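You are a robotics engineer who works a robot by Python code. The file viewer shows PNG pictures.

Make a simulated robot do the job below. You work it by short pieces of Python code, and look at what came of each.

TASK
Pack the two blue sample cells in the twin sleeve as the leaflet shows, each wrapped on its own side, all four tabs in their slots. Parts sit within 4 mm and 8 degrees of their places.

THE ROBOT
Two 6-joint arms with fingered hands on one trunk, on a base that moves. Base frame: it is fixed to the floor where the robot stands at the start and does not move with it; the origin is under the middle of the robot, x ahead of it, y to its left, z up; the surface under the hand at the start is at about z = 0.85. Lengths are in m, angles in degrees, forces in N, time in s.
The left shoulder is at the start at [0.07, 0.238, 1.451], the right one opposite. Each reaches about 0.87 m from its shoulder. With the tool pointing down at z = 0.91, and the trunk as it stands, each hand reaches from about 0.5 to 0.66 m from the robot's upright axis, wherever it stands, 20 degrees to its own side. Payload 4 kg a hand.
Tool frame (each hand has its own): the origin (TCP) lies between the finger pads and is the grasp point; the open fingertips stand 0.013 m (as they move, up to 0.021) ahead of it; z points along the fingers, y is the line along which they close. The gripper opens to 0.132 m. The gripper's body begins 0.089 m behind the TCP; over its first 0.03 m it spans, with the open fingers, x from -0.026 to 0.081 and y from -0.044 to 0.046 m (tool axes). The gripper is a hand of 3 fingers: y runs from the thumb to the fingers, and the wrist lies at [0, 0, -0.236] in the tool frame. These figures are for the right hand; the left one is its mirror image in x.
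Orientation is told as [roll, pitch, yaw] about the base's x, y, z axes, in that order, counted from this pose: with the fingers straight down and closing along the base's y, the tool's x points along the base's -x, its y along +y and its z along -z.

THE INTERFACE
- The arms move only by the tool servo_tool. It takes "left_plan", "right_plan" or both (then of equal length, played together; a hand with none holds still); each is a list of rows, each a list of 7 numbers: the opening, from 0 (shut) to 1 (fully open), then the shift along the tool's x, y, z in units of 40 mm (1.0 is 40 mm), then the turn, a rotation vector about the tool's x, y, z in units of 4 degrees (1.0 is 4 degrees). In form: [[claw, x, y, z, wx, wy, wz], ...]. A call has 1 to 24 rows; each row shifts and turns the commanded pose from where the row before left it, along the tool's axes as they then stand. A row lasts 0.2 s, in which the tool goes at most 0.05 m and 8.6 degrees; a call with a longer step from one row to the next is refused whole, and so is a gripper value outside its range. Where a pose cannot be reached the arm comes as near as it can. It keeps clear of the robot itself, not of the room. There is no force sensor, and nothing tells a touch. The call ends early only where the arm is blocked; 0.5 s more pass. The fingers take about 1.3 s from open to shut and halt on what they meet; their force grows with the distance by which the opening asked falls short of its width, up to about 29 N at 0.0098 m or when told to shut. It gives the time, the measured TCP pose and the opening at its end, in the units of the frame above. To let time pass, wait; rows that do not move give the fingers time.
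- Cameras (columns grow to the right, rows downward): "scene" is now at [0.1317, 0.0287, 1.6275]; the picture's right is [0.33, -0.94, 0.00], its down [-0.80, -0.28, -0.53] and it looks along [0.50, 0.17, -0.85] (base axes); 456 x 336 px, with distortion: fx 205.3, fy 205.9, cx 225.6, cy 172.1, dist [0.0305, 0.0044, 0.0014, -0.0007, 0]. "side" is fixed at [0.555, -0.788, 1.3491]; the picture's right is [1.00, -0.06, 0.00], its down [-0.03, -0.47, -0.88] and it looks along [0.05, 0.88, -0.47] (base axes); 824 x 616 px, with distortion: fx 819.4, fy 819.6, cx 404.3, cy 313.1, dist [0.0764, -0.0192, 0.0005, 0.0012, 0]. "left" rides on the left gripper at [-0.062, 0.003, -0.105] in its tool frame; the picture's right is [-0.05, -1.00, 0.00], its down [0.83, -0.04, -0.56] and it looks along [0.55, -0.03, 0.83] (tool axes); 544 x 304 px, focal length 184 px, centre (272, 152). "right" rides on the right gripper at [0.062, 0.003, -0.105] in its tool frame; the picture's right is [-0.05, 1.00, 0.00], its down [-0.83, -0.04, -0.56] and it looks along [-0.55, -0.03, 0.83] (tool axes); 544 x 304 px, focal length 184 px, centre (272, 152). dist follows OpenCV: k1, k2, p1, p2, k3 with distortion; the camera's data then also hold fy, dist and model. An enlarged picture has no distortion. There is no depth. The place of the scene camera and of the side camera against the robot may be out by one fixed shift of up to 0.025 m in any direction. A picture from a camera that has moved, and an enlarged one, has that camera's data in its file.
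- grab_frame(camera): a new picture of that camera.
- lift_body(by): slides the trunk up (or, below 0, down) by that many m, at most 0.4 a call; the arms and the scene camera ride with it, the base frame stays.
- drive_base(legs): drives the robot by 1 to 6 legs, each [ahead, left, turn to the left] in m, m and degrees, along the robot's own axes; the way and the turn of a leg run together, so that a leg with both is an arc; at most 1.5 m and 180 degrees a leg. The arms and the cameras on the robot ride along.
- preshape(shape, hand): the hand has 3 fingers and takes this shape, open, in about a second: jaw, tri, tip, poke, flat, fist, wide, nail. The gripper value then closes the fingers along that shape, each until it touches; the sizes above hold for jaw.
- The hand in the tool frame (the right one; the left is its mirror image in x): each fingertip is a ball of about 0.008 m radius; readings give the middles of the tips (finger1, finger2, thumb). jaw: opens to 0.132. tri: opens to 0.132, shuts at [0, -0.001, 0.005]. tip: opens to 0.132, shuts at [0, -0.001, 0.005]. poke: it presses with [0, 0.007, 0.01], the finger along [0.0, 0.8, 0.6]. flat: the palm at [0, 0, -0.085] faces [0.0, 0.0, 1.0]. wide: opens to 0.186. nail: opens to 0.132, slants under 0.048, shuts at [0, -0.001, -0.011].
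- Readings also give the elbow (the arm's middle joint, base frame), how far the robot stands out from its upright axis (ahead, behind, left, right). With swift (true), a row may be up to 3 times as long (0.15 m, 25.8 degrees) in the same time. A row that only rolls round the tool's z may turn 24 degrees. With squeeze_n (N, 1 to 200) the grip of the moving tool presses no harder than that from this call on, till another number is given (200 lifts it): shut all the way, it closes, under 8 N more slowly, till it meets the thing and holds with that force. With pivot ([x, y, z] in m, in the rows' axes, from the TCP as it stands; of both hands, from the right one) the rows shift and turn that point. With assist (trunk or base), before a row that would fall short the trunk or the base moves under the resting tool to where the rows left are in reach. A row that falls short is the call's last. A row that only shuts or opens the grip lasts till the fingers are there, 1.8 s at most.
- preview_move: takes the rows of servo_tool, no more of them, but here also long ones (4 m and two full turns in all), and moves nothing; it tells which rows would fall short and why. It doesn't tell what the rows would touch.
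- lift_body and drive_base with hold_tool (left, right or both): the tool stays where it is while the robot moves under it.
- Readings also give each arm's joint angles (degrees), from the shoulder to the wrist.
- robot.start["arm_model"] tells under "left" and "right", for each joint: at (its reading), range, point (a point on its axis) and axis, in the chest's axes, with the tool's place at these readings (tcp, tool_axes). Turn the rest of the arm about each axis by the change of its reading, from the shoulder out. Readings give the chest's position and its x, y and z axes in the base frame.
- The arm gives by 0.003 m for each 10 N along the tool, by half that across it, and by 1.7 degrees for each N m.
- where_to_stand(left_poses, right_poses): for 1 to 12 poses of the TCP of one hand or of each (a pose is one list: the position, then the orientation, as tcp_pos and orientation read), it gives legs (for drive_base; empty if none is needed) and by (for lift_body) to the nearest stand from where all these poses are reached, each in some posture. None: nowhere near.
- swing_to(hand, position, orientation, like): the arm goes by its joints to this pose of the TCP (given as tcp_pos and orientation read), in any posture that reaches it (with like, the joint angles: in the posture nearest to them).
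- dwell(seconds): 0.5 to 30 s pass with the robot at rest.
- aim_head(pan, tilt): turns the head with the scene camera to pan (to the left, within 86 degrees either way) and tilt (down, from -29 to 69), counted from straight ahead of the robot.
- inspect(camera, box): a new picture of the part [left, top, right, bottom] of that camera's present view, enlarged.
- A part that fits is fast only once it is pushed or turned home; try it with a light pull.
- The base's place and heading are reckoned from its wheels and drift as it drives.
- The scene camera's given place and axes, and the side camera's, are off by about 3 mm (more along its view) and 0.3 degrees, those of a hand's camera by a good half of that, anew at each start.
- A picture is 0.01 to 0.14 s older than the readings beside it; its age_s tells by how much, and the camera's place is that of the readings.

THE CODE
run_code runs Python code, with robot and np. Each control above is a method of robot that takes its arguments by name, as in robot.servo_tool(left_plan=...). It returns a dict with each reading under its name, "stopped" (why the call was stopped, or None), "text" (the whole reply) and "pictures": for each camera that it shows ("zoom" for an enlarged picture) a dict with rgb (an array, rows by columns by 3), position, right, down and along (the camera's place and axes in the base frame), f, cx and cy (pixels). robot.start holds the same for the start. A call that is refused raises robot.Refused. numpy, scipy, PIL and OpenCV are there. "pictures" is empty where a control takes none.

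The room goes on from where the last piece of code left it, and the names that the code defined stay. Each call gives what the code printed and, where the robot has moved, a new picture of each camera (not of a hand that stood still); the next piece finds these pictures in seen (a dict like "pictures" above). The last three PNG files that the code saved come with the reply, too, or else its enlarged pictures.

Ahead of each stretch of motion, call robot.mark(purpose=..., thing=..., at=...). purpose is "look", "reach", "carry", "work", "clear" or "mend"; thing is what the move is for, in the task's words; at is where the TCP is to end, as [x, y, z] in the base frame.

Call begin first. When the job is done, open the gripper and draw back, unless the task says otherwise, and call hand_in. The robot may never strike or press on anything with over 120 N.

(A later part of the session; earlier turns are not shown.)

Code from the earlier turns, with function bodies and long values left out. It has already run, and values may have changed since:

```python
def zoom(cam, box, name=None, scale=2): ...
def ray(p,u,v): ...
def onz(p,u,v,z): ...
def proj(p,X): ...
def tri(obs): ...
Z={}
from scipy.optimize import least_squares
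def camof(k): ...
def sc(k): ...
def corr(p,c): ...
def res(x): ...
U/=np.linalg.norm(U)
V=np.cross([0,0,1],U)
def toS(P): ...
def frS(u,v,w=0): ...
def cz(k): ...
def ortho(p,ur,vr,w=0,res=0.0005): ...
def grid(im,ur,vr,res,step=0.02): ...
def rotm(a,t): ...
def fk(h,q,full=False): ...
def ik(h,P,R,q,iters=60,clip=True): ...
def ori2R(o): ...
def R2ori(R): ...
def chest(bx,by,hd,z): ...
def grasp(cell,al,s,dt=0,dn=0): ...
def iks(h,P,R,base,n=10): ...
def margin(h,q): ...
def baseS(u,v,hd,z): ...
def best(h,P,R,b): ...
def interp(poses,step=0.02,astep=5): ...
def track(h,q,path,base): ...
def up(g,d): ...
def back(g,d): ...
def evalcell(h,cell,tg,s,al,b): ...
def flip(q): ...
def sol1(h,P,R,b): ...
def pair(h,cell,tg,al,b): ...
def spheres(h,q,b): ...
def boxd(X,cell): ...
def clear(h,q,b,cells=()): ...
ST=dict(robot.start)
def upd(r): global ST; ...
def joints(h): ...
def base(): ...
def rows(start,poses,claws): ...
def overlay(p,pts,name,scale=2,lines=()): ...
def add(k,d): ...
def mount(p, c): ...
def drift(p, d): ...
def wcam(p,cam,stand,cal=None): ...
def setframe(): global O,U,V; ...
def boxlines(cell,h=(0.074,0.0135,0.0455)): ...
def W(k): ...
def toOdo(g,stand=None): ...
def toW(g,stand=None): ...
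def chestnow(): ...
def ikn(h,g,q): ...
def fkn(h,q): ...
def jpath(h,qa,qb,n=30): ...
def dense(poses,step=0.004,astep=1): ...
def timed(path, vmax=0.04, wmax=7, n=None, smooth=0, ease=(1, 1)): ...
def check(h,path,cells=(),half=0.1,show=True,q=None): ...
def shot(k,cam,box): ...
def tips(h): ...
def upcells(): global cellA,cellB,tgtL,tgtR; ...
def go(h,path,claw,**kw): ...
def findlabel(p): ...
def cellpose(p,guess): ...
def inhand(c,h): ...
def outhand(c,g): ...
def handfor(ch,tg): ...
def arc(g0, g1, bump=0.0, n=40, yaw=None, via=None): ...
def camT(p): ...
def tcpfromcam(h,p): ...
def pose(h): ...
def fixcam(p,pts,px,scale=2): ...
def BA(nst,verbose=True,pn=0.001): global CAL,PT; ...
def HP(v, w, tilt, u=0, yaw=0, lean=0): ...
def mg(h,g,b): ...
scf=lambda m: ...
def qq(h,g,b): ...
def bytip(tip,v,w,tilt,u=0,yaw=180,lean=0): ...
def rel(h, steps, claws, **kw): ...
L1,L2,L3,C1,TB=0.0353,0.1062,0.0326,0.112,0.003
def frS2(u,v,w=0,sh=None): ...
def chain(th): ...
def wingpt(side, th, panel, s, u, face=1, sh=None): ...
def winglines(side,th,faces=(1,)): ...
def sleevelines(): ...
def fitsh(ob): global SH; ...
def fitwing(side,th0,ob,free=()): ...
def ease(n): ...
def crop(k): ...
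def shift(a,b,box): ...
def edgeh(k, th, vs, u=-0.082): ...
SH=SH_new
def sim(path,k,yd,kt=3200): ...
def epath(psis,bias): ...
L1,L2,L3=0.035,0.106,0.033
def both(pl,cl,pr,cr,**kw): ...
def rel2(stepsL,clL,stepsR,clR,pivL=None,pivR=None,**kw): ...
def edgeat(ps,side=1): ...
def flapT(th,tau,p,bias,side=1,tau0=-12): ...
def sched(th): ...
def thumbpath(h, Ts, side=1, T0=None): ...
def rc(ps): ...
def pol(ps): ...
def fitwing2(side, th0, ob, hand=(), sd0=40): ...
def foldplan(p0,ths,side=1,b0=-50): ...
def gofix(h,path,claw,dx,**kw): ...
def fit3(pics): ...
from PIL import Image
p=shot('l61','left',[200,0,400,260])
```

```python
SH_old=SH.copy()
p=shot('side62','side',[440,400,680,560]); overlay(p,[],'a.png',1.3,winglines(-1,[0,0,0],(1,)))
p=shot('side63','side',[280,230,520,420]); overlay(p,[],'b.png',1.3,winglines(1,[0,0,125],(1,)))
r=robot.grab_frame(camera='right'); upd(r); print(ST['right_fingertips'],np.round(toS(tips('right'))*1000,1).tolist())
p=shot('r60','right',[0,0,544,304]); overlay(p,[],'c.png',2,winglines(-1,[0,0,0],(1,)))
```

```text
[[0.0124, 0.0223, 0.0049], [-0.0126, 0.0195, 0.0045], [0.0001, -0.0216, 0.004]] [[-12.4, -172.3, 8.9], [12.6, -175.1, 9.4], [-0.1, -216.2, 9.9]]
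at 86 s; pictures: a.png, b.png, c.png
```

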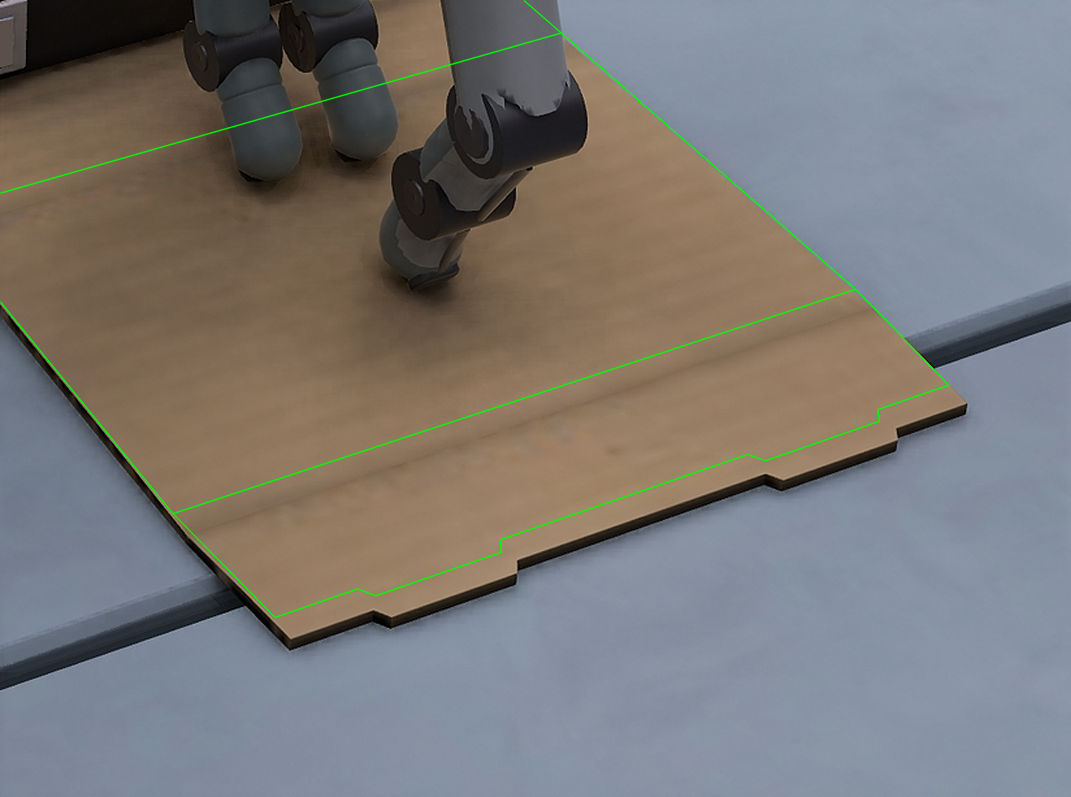

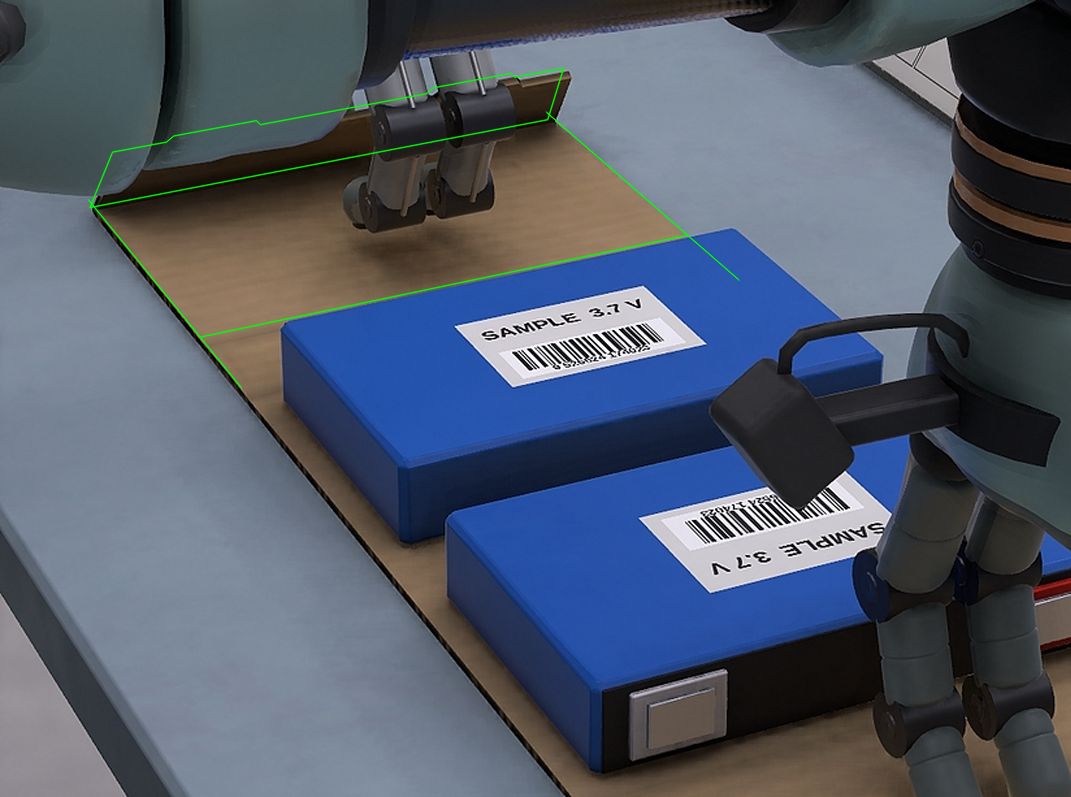

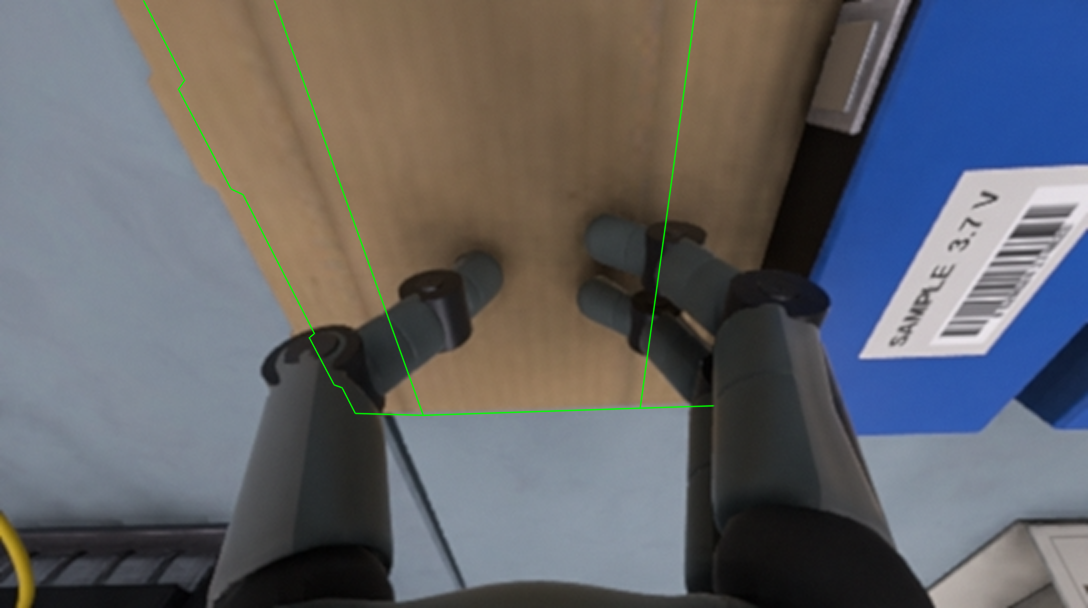

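```python
E=C1+L1+L2+L3
fitsh([('side62',(-0.079,-E,0),(290,639)),('side62',(0.079,-E,0),(966,404)),('side62',(-0.059,-E-0.003,0),(392,618)),('side62',(-0.031,-E-0.003,0),(517,574)),('side62',(0.031,-E-0.003,0),(783,481)),('side62',(0.059,-E-0.003,0),(898,441)),
       ('side61',(-0.082,C1+L1+L2-0.001,0),(114,473))])
th,_=fitwing2(1,[0,0,125],[('side61',(3,L3,0.079,-1),(979,223)),('side61',(3,L3,0.079,1),(983,236)),('side61',(2,L2-0.003,0.082,1),(955,315)),('side61',(3,L3+0.003,0.059,-1),(884,232)),
  ('l61',(3,L3,0.079,-1),(512,554)),('l61',(3,L3+0.003,-0.031,-1),(577,104)),('l61',(3,L3+0.003,-0.059,-1),(577,104))][:5],hand=('l61',),sd0=[2,2,40])
overlay(W('side61'),[],'a.png',1.3,winglines(1,th,(1,-1)))
overlay(corr(W('l61'),np.r_[_,0,0,0]),[],'b.png',2,winglines(1,th,(-1,)))
```

```text
SH [  0.11 -11.36] -0.15 rms 0.58
th [  0.   -0.1 127.3] sd [1.2 1.6 0.6] rms 0.53 chain [[112.0, -1.5], [147.0, -1.5], [253.0, -1.6], [233.0, 24.7]] cam [ 0.5 -1.1  0.5] [1.2 0.8 0.9]
at 86 s; pictures: a.png, b.png
```

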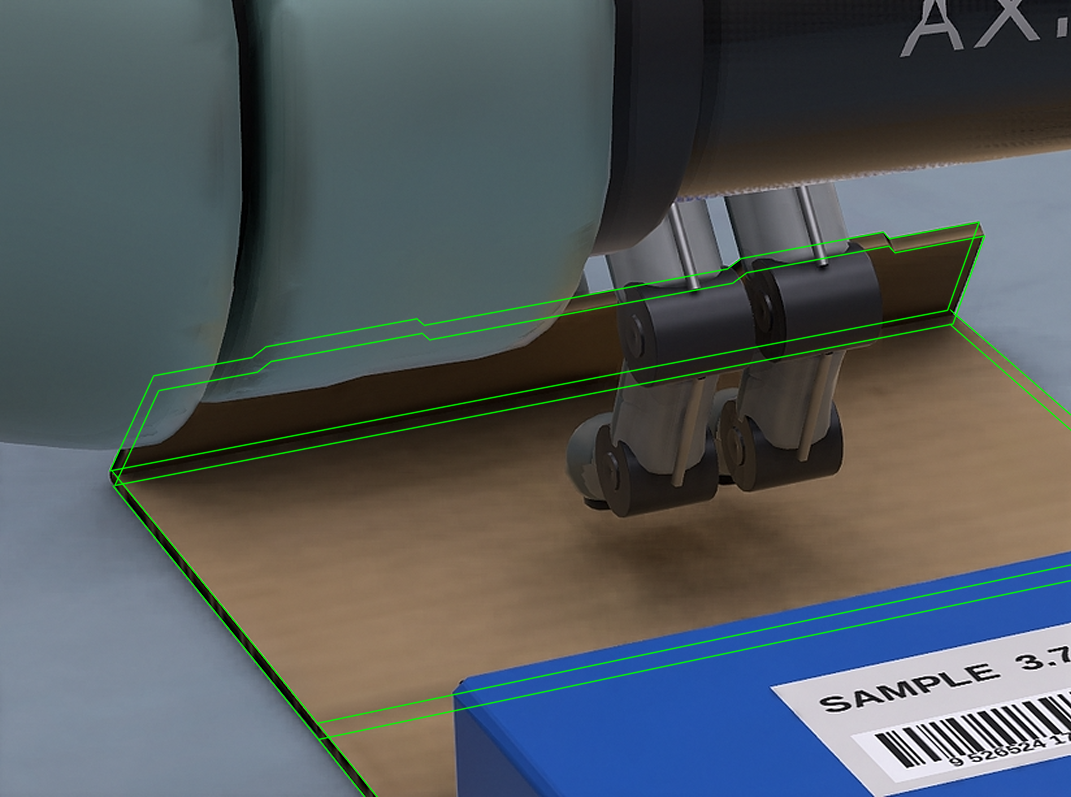

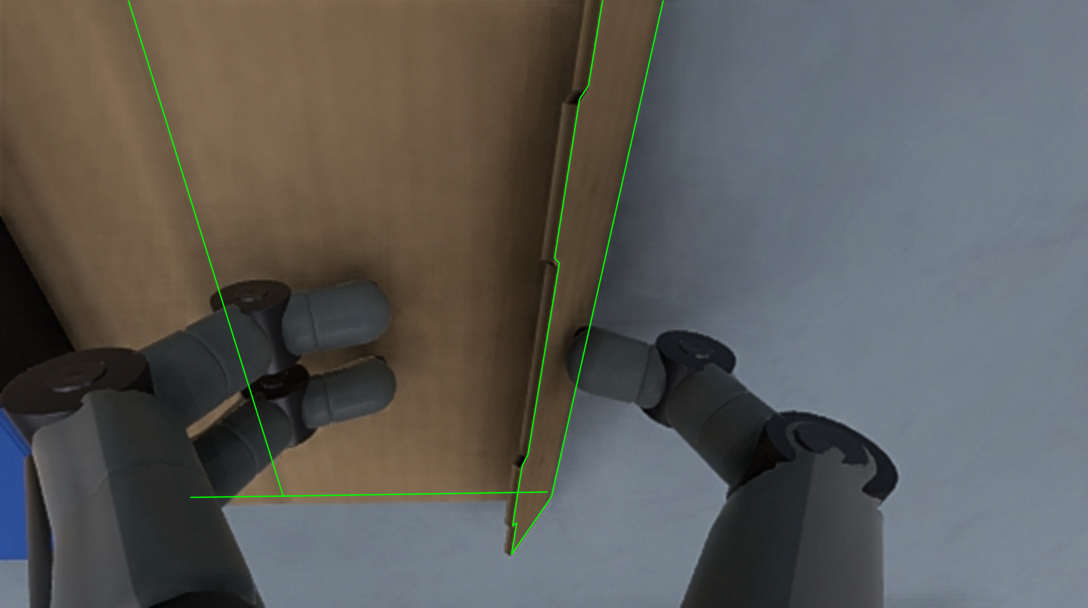

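```python
p=Z['l61']; g=pose('left')
def tool_on_x(px,x):
    o,d=ray(p,px[0]/2,px[1]/2); o=g[1].T@(o-g[0]); d=g[1].T@d
    return np.round((o+d*(x-o[0])/d[0])*1000,1)
for nm,px,xs in [('thumb ball',(603,360),[0]),('thumb j3 ring',(697,349),[-.009,-.011]),('thumb j2 ring',(833,440),[-.011,-.013]),('f1 ball',(355,315),[-0.012]),('f1 j3',(250,297),[-.021,-.023]),('f1 j2',(75,378),[-.022,-.024]),
   ('t ring3 l',(658,345),[-.010]),('t ring3 r',(736,362),[-.010]),('t ring2 l',(765,430),[-.012]),('t ring2 r',(898,480),[-.012])]:
    print(nm,[tool_on_x(px,x) for x in xs])
p=shot('l62','left',[260,120,460,304]); overlay(p,[],'a.png',2)
p=shot('side64','side',[500,370,590,470]); overlay(p,[],'b.png',1.3)
```

```text
thumb ball [array([  0. , -32.4, -12.1])]
thumb j3 ring [array([ -9. , -51.4, -19.2]), array([-11. , -49.3, -22.5])]
thumb j2 ring [array([-11. , -61.3, -51. ]), array([-13. , -58.8, -53.1])]
f1 ball [array([-12. ,  30.3, -15.5])]
f1 j3 [array([-21. ,  48. , -26.2]), array([-23. ,  45.8, -30.1])]
f1 j2 [array([-22. ,  59.7, -55.9]), array([-24. ,  56.8, -58.4])]
t ring3 l [array([-10. , -41.4, -19.8])]
t ring3 r [array([-10. , -57.2, -25.7])]
t ring2 l [array([-12. , -49.2, -50.2])]
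t ring2 r [array([-12. , -64.5, -60.5])]
at 86 s; pictures: a.png, b.png
```

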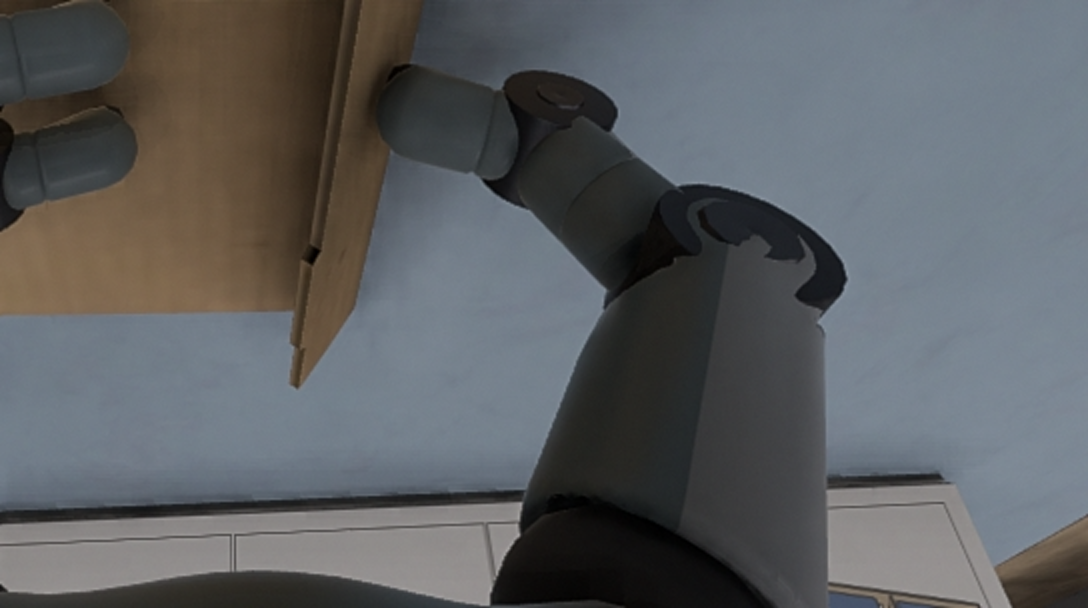

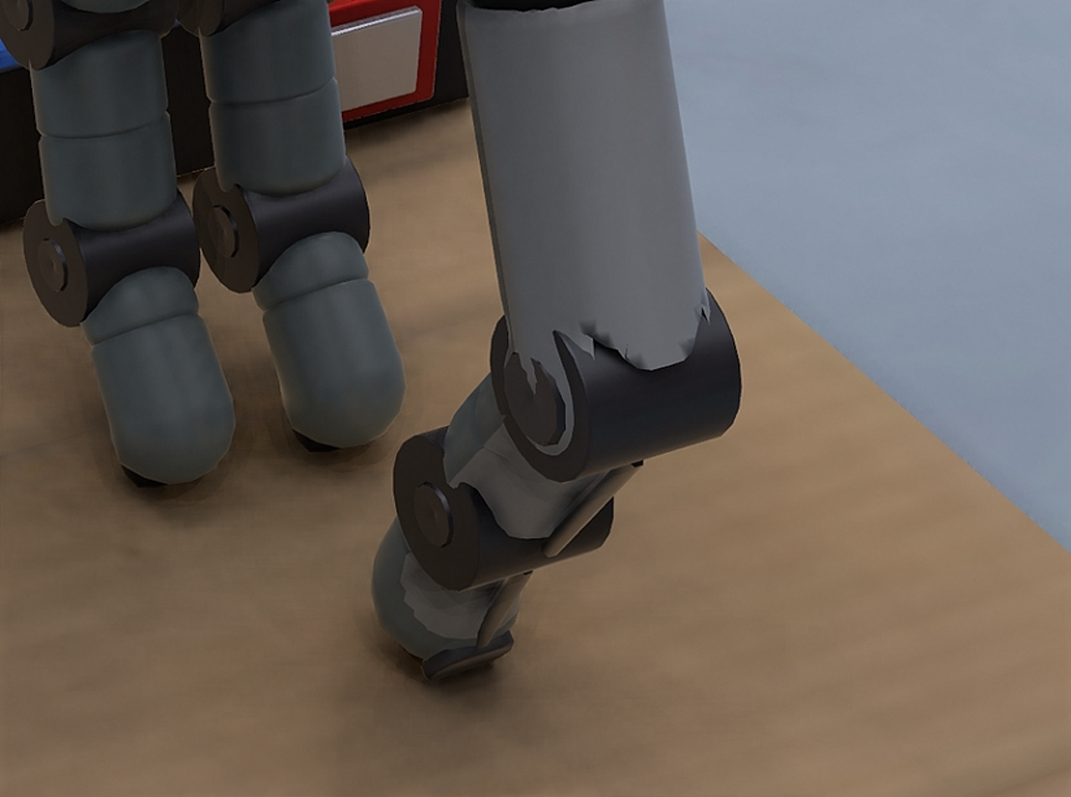

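```python
robot.mark(purpose='reach',thing='left wing of the twin sleeve',at=[float(x) for x in toOdo((frS(0,0.23,0.012),np.eye(3)))[0]])
r=rel('left',[(0,3,1.5,0.5),(0,9,4,2),(0,16,6.5,4),(0,20,7.5,5)],0.345,piv=(0,0.240,0.0193))
p=shot('side65','side',[280,230,420,310]); overlay(p,[],'a.png',1.3,winglines(1,[0,4,85],(1,-1)))
p=shot('l65','left',[180,0,380,260]); overlay(p,[],'b.png',2,winglines(1,[0,4,85],(-1,)))
```

```text
left t 88.0 w 0.0439 [[-0.0117, 0.0311, -0.0113], [0.0124, 0.0311, -0.0114], [0.0005, -0.0321, -0.0118]] q [ 16.  -6.  69. -13. -86. -88.]
  tips [[-11.3, 194.5, 15.9], [12.8, 194.5, 16.0], [0.9, 257.0, 25.1]]
at 88 s; pictures: scene, left, side, a.png, b.png
```

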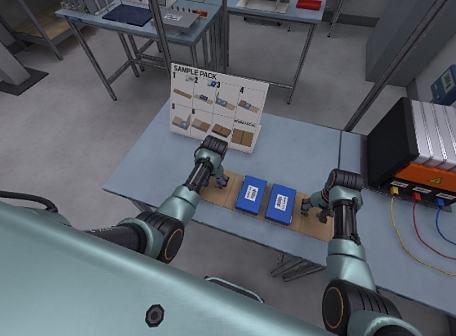

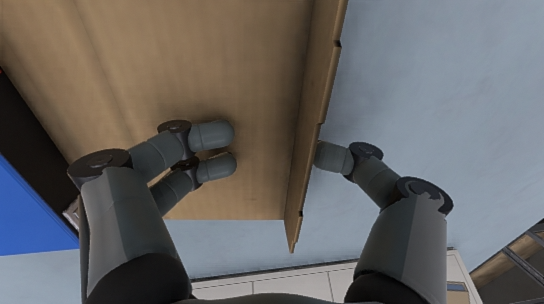

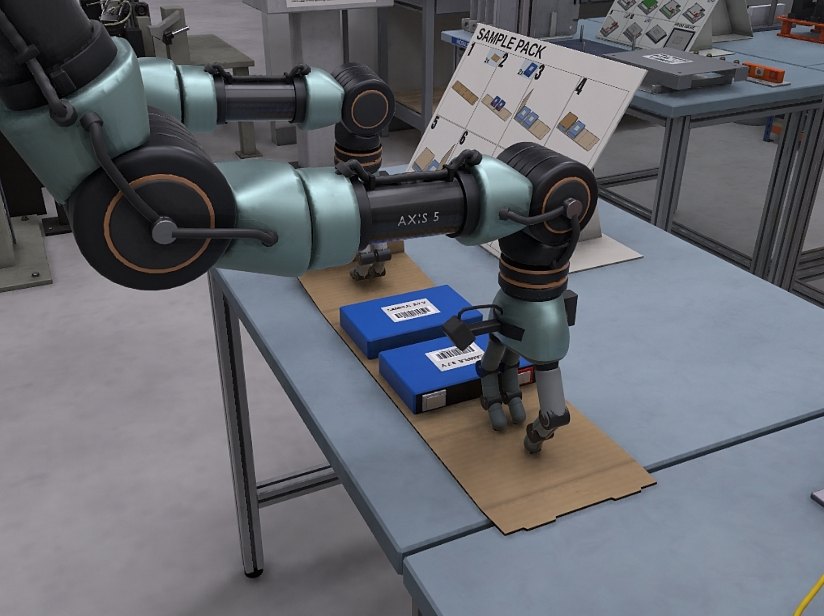

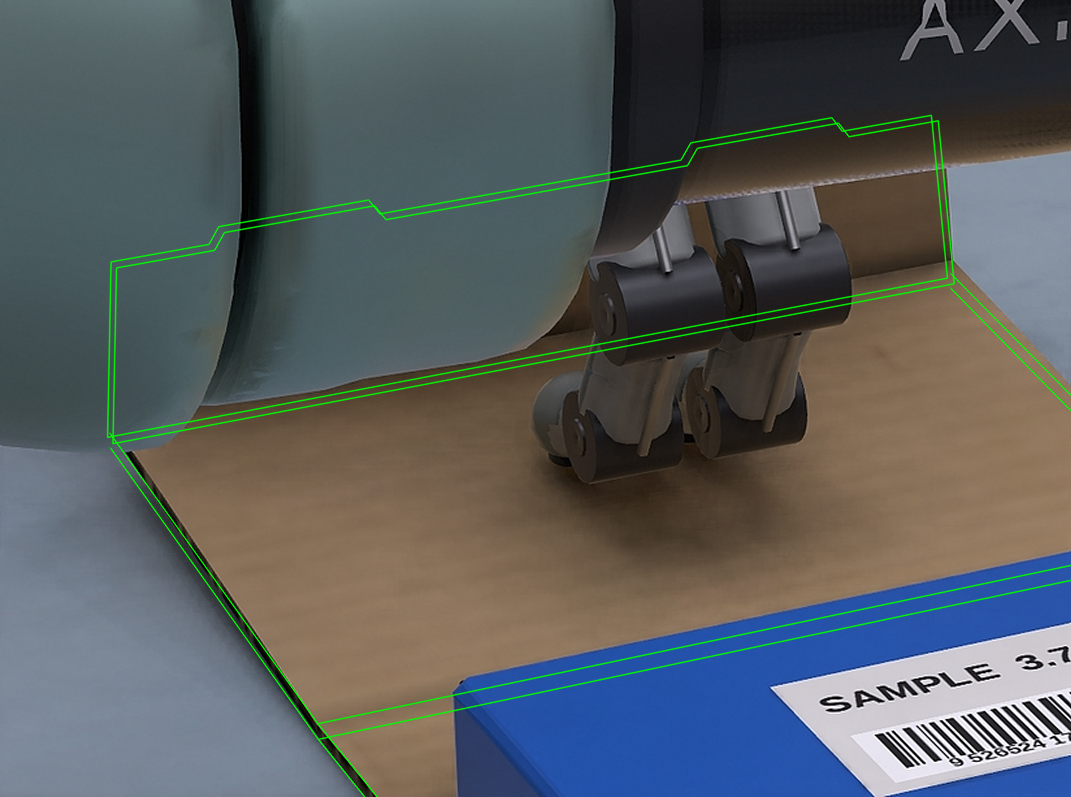

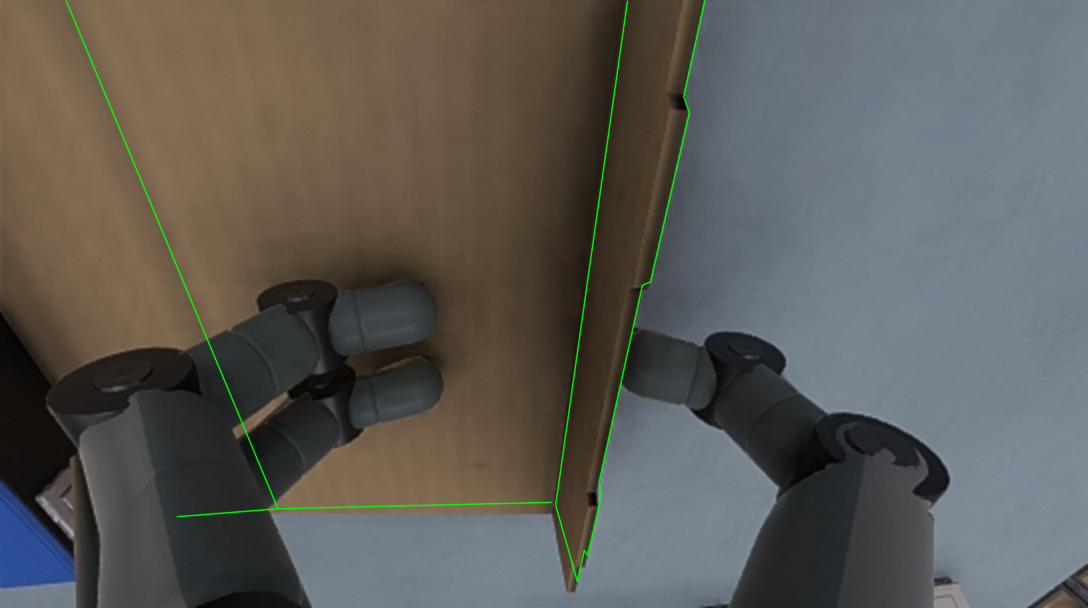

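```python
th,cs=fitwing2(1,[0,6,85],[('side65',(2,L2-0.0015,0.082,1),(953,262)),
  ('l65',(3,L3,0.079,1),(566,590)),('l65',(3,L3,0.079,-1),(576,590)),('l65',(2,L2-0.0015,0.082,1),(552,513)),('l65',(3,L3+0.003,-0.031,1),(671,110)),('l65',(3,L3+0.003,-0.031,-1),(686,112)),('l65',(3,L3,-0.029,-1),(682,97))][:4],hand=('l65',),sd0=[1,40,40])
overlay(W('side65'),[],'a.png',1.3,winglines(1,th,(1,)))
overlay(corr(W('l65'),np.r_[cs,0,0,0]),[],'b.png',2,winglines(1,th,(1,)))
print(np.round(toS(W('l65')['position'])*1000,1))
p=shot('l66','left',[270,170,340,270]); overlay(p,[],'c.png',2)
```

```text
th [ 0.2  5.5 86.9] sd [1.  1.4 1.2] rms 0.46 chain [[112.0, -1.5], [147.0, -1.4], [252.5, 9.1], [251.0, 42.1]] cam [ 0.6 -0.9  0.4] [1.1 0.8 0.8]
[-62.5 208.1 113.3]
at 88 s; pictures: a.png, b.png, c.png
```

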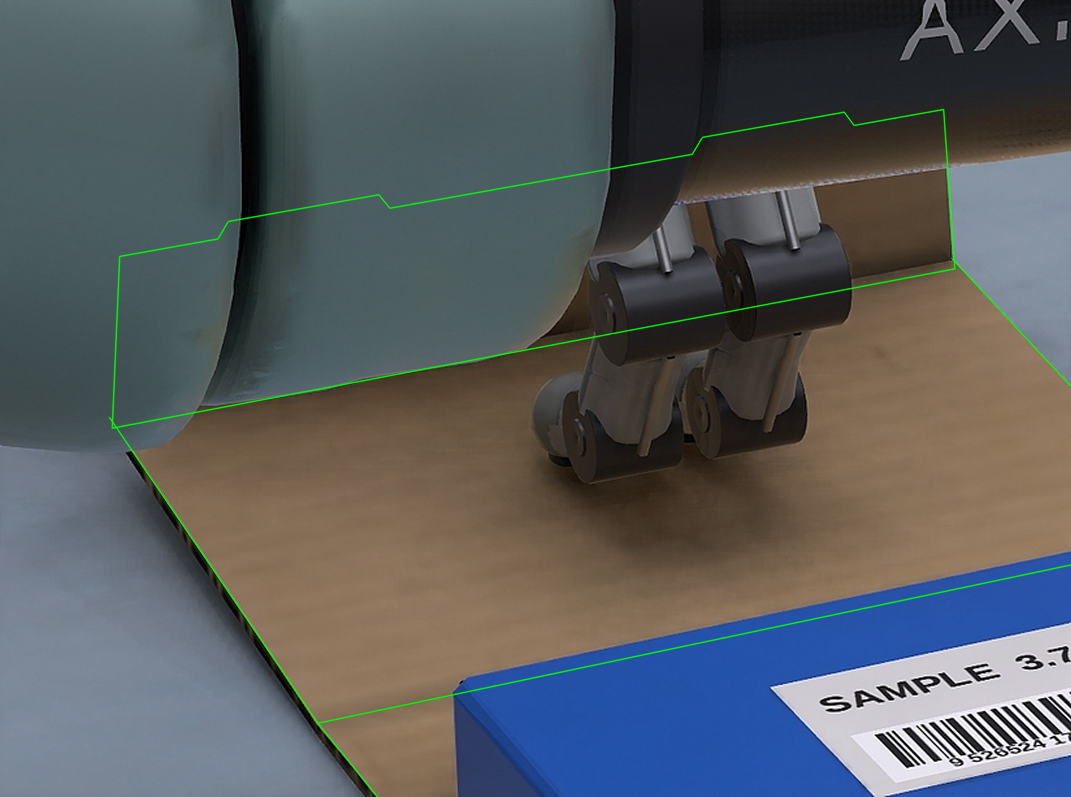

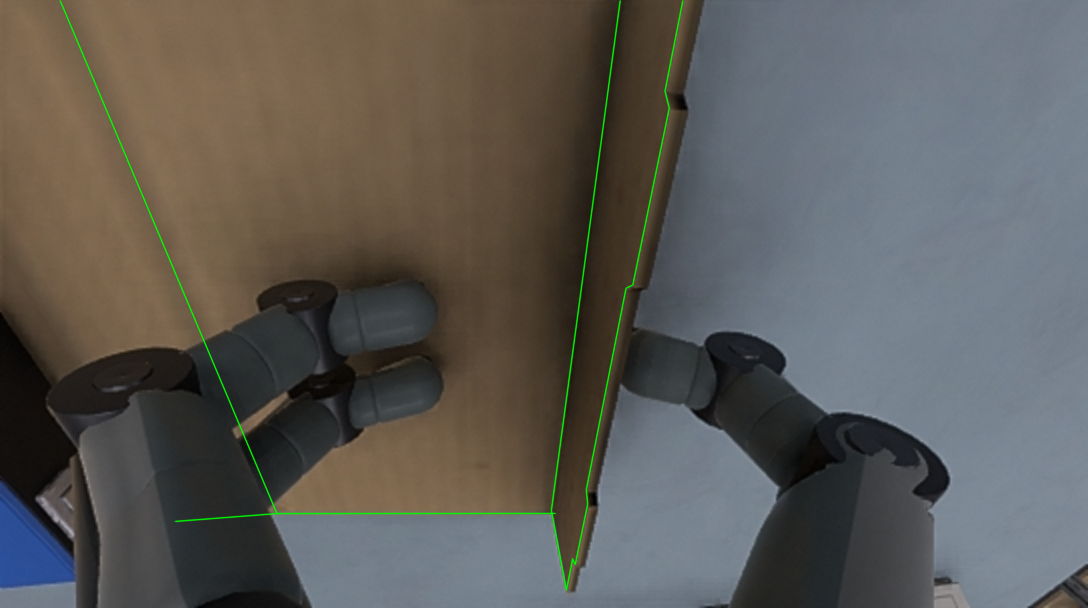

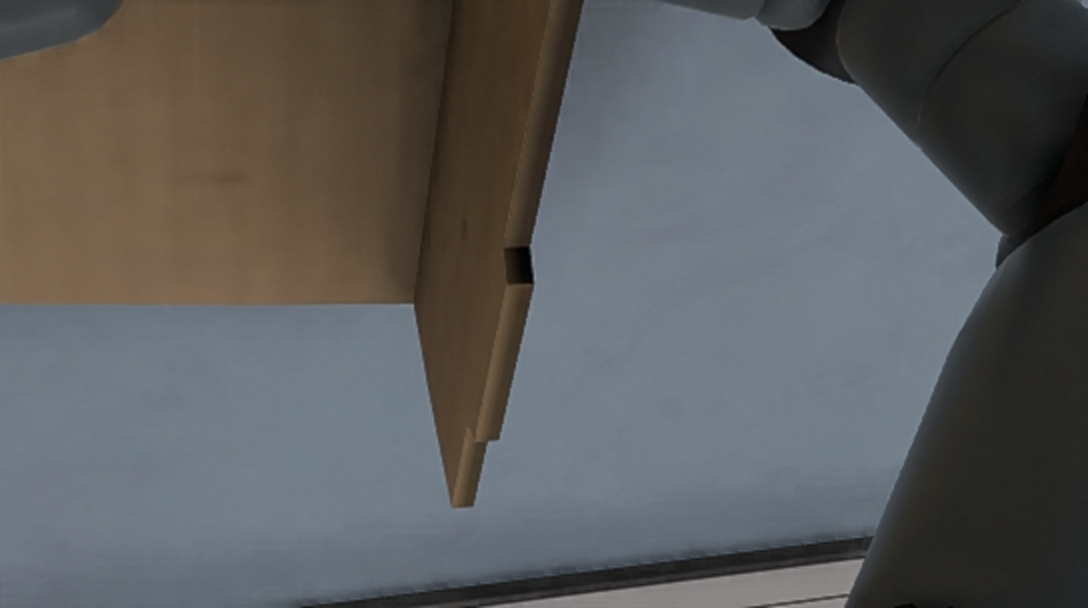

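```python
def tiltof(h):
    R=toW(pose(h))[1]; z=-R[:,2]; return np.degrees(np.arctan2(-z@V,z[2]))
t0=tiltof('left'); print(t0)
TH1=np.array([0,-0.0316,-0.0124]); TH2=np.array([0,-0.0365,-0.0100])
Ts=[(0.2565,0.0245,t0-2.5),(0.2562,0.0220,t0-8.5),(0.256,0.0185,t0-15.5),(0.255,0.0155,t0-22),(0.253,0.0135,-18),(0.251,0.013,-20)]
fr=np.linspace(1/6,1,6)
path=[bytip(TH1+(TH2-TH1)*f,v,w,tau) for (v,w,tau),f in zip(Ts,fr)]
check('left',path[::2]+path[-1:],half=0.05)
robot.mark(purpose='reach',thing='left wing of the twin sleeve',at=[float(x) for x in path[-1][0]])
r=go('left',path,list(0.345+0.075*fr)); print(ST['left_fingertips'])
p=shot('side67','side',[270,200,450,335]); overlay(p,[],'a.png',1.3,winglines(1,[0,21,87],(1,)))
p=shot('l67','left',[120,40,420,304]); overlay(p,[],'b.png',2,winglines(1,[0,21,87],(1,)))
```

```text
7.923761091821033
[  0 225   9] [ 17  -4  68 -10 -85 -88] 19  {'table': 0.087, 'leaf': 0.187, 'fing': -0.005}
[  0 221  12] [ 17   2  69   9 -86 -91] 25  {'table': 0.089, 'leaf': 0.188, 'fing': -0.005}
[  0 216  15] [ 17   6  67  24 -85 -94] 29  {'table': 0.087, 'leaf': 0.187, 'fing': -0.011}
[  0 213  16] [ 17   7  66  27 -85 -95] 30  {'table': 0.087, 'leaf': 0.187, 'fing': -0.011}
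left t 89.7 S [ -1.8 213.8  15.3] err [-1.8  0.5 -0.8] [ 0.  -0.1 -0.2] w 0.0548 q [ 16.   7.  68.  26. -86. -94.]
  tips [[-13.8, 181.9, 33.2], [10.7, 181.8, 33.5], [-2.0, 251.6, 8.7]]
[[-0.0119, 0.0361, -0.006], [0.0126, 0.0362, -0.0062], [-0.0004, -0.0378, -0.0068]]
at 90 s; pictures: scene, left, side, a.png, b.png
```

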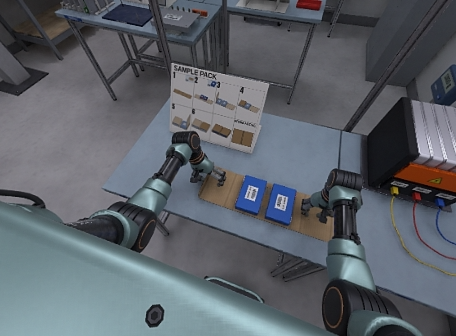

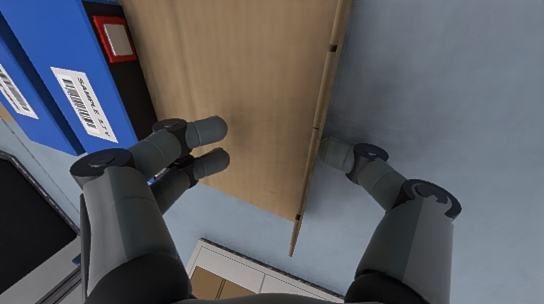

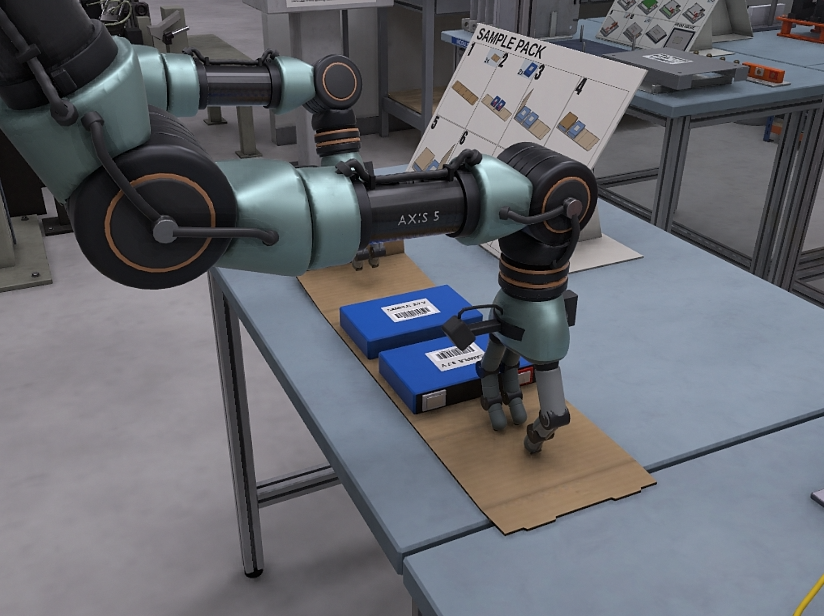

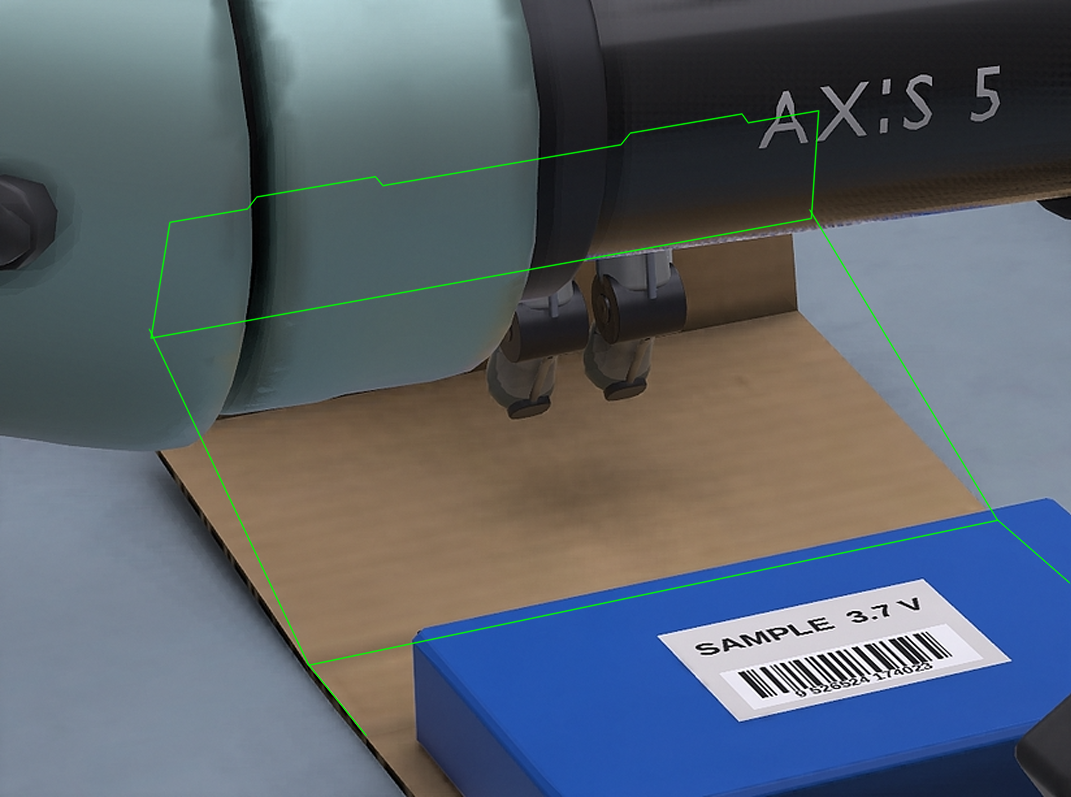

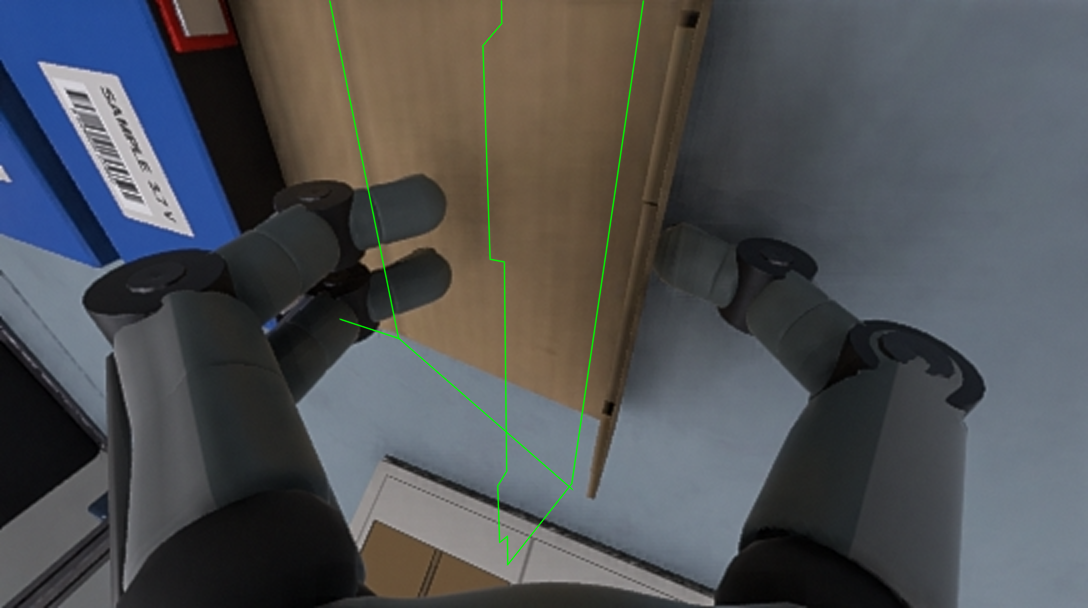

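```python
th,cs=fitwing2(1,[0,6,87],[('side67',(2,L2-0.0015,0.082,1),(798,310)),
  ('l67',(3,L3,0.079,1),(587,497)),('l67',(3,L3,0.079,-1),(595,498)),('l67',(2,L2-0.0015,0.082,1),(600,419)),('l67',(3,L3+0.003,0.031,1),(605,415))],hand=('l67',),sd0=[1,40,2])
TH2=np.array([0,-0.0366,-0.0071])
g=toW(pose('left')); T=toS(g[0]+g[1]@TH2+cs)*1000; print('thumb',T,'tilt',tiltof('left'))
H=toS(wingpt(1,th,3,0,0,-1))*1000; print('flap outer corner',H, np.linalg.norm((T-H)[1:]))
p=shot('l68','left',[270,100,400,210]); pc=corr(p,np.r_[cs,0,0,0])
overlay(pc,[g[0]+g[1]@TH2+cs],'b.png',2,winglines(1,th,(-1,)))
overlay(pc,[],'c.png',2)
overlay(corr(W('l67'),np.r_[cs,0,0,0]),[],'a.png',2,winglines(1,th,(1,)))
```

```text
th [ 0.5  4.6 80.9] sd [1.  1.3 0.9] rms 1.23 chain [[112.0, -1.5], [147.0, -1.2], [252.6, 8.3], [254.9, 41.2]] cam [0.9 2.5 1.1] [1.1 0.6 0.8]
thumb [ -0.7834 253.0751  10.5446] tilt -19.95111620014428
flap outer corner [  0.759  242.717    8.1511] 10.631097745014642
at 90 s; pictures: b.png, c.png, a.png
```

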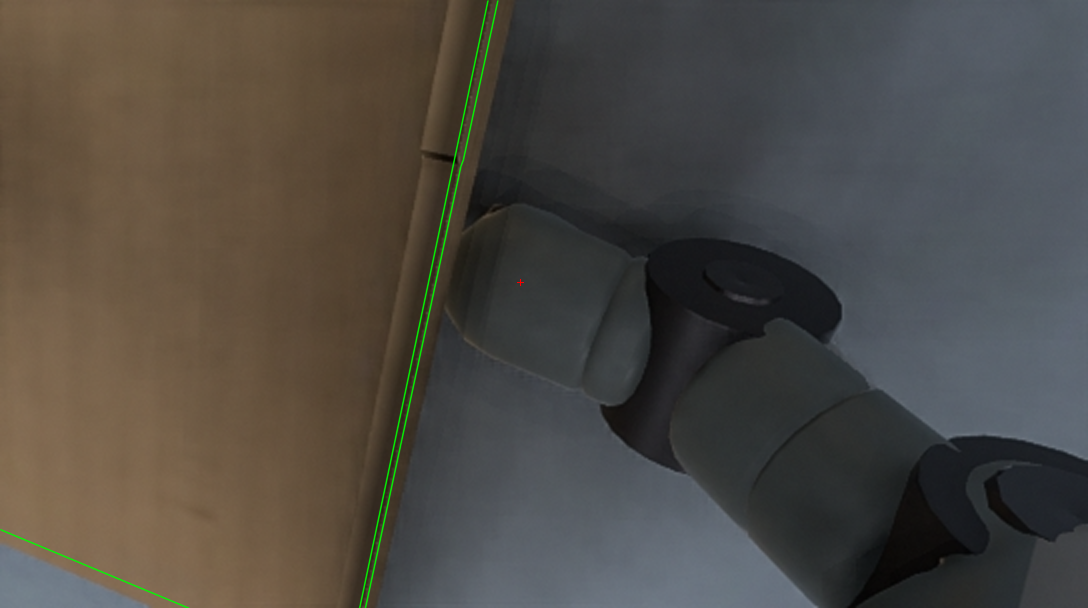

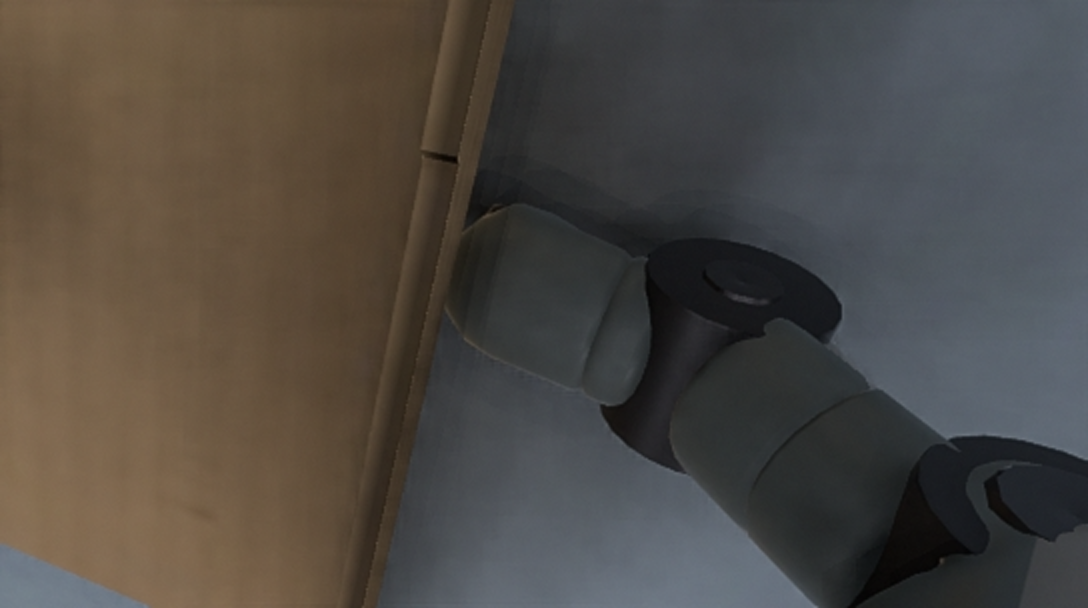

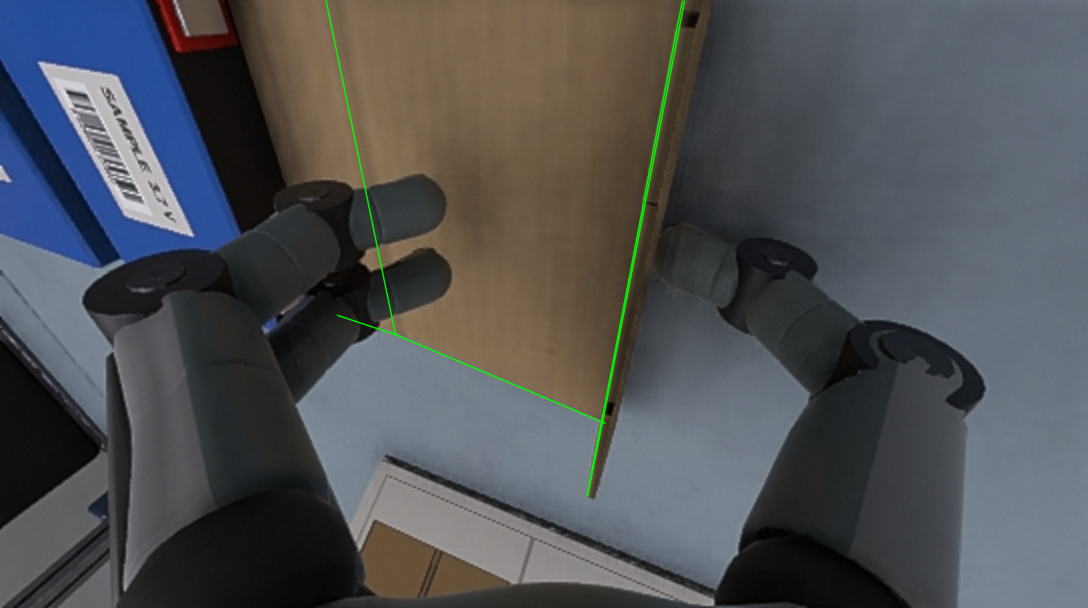

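```python
def fitw3(side,th0,pts=(),lns=(),hand=(),sd0=40,extra=(),sdc=0.0015):
    # pts: (key, wingpt args, px); lns: (key, wingpt args a, wingpt args b, px on that line); extra: (key, world point, px)
    def cam(k,x): 
        p=W(k); return corr(p,np.r_[x[3:6],0,0,0]) if k in hand else p
    def res(x):
        r=[]
        for k,f,px in pts: r.append((proj(cam(k,x),wingpt(side,x[:3],*f))[0]*sc(k)-px)/1.5)
        for k,P,px in extra: r.append((proj(cam(k,x),P)[0]*sc(k)-px)/1.5)
        for k,fa,fb,px in lns:
            A=fa if isinstance(fa,np.ndarray) else wingpt(side,x[:3],*fa); B=fb if isinstance(fb,np.ndarray) else wingpt(side,x[:3],*fb)
            a,b=proj(cam(k,x),[A,B])*sc(k); d=(b-a)/np.linalg.norm(b-a); e=np.array(px)-a
            r.append([(d[0]*e[1]-d[1]*e[0])/1.5])
        return np.concatenate(r+[x[3:]/sdc,(x[:3]-th0)/sd0])
    s=least_squares(res,np.r_[th0,0,0,0.],x_scale=[1,1,1,.001,.001,.001])
    sd=np.sqrt(np.diag(np.linalg.inv(s.jac.T@s.jac)))
    p,a=chain(s.x[:3]); tip=p[3]+0.003*np.array([np.cos(a[2]),np.sin(a[2])])
    print('th',np.round(s.x[:3],1),'sd',np.round(sd[:3],1),'rms',s.fun.std().round(2),'chain',np.round(np.array(p)*1000,1).tolist(),'tab',np.round(tip*1000,1),'cam',np.round([s.x[3:]@U,s.x[3:]@V,s.x[5]],4)*1000,np.round(sd[3:]*1000,1))
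    print('  res',np.round(s.fun[:-6],1))
    return s.x[:3],s.x[3:]
th,cs=fitw3(1,[0,5.5,87],[('side67',(2,L2-0.0015,0.082,1),(798,310)),('l67',(3,L3,0.079,1),(587,497)),('l67',(3,L3,0.079,-1),(595,498)),('l68',(3,L3+0.003,-0.031,1),(421,150)),('l68',(3,L3+0.003,-0.031,-1),(456,156))],
  [('l68',(3,0,-0.03,-1),(3,0,0.05,-1),(514,0)),('l68',(3,0,-0.03,-1),(3,0,0.05,-1),(383,580)),('l67',(2,0,0.082,1),(2,L2,0.082,1),(590,415)),('l67',(2,0,0.082,1),(2,L2,0.082,1),(400,338)),('side67',(3,0,0.082,1),(3,L3,0.079,1),(794,236))],hand=('l67','l68'),sd0=[1,40,40])
T=toS(g[0]+g[1]@TH2+cs)*1000; H=toS(wingpt(1,th,3,0,0,-1))*1000; print('thumb',T,'corner',H, np.linalg.norm((T-H)[1:]))
overlay(corr(W('l68'),np.r_[cs,0,0,0]),[g[0]+g[1]@TH2+cs],'b.png',2,winglines(1,th,(-1,)))
```

```text
th [ 0.8  4.2 85.7] sd [0.8 1.1 0.4] rms 0.72 chain [[112.0, -1.5], [147.0, -1.0], [252.6, 8.2], [252.2, 41.2]] tab [252.1  44.2] cam [ 1.1 -0.1  1. ] [0.2 0.1 0.5]
  res [ 1.2  0.6 -0.1 -0.9  0.3  0.8 -1.5 -0.6  1.4  0.7 -0.   0.1 -0.7  1.   0.8]
thumb [ -0.4967 250.5512  10.4126] corner [  0.759  242.7349   8.2389] 8.112876107149654
at 90 s; pictures: b.png
```

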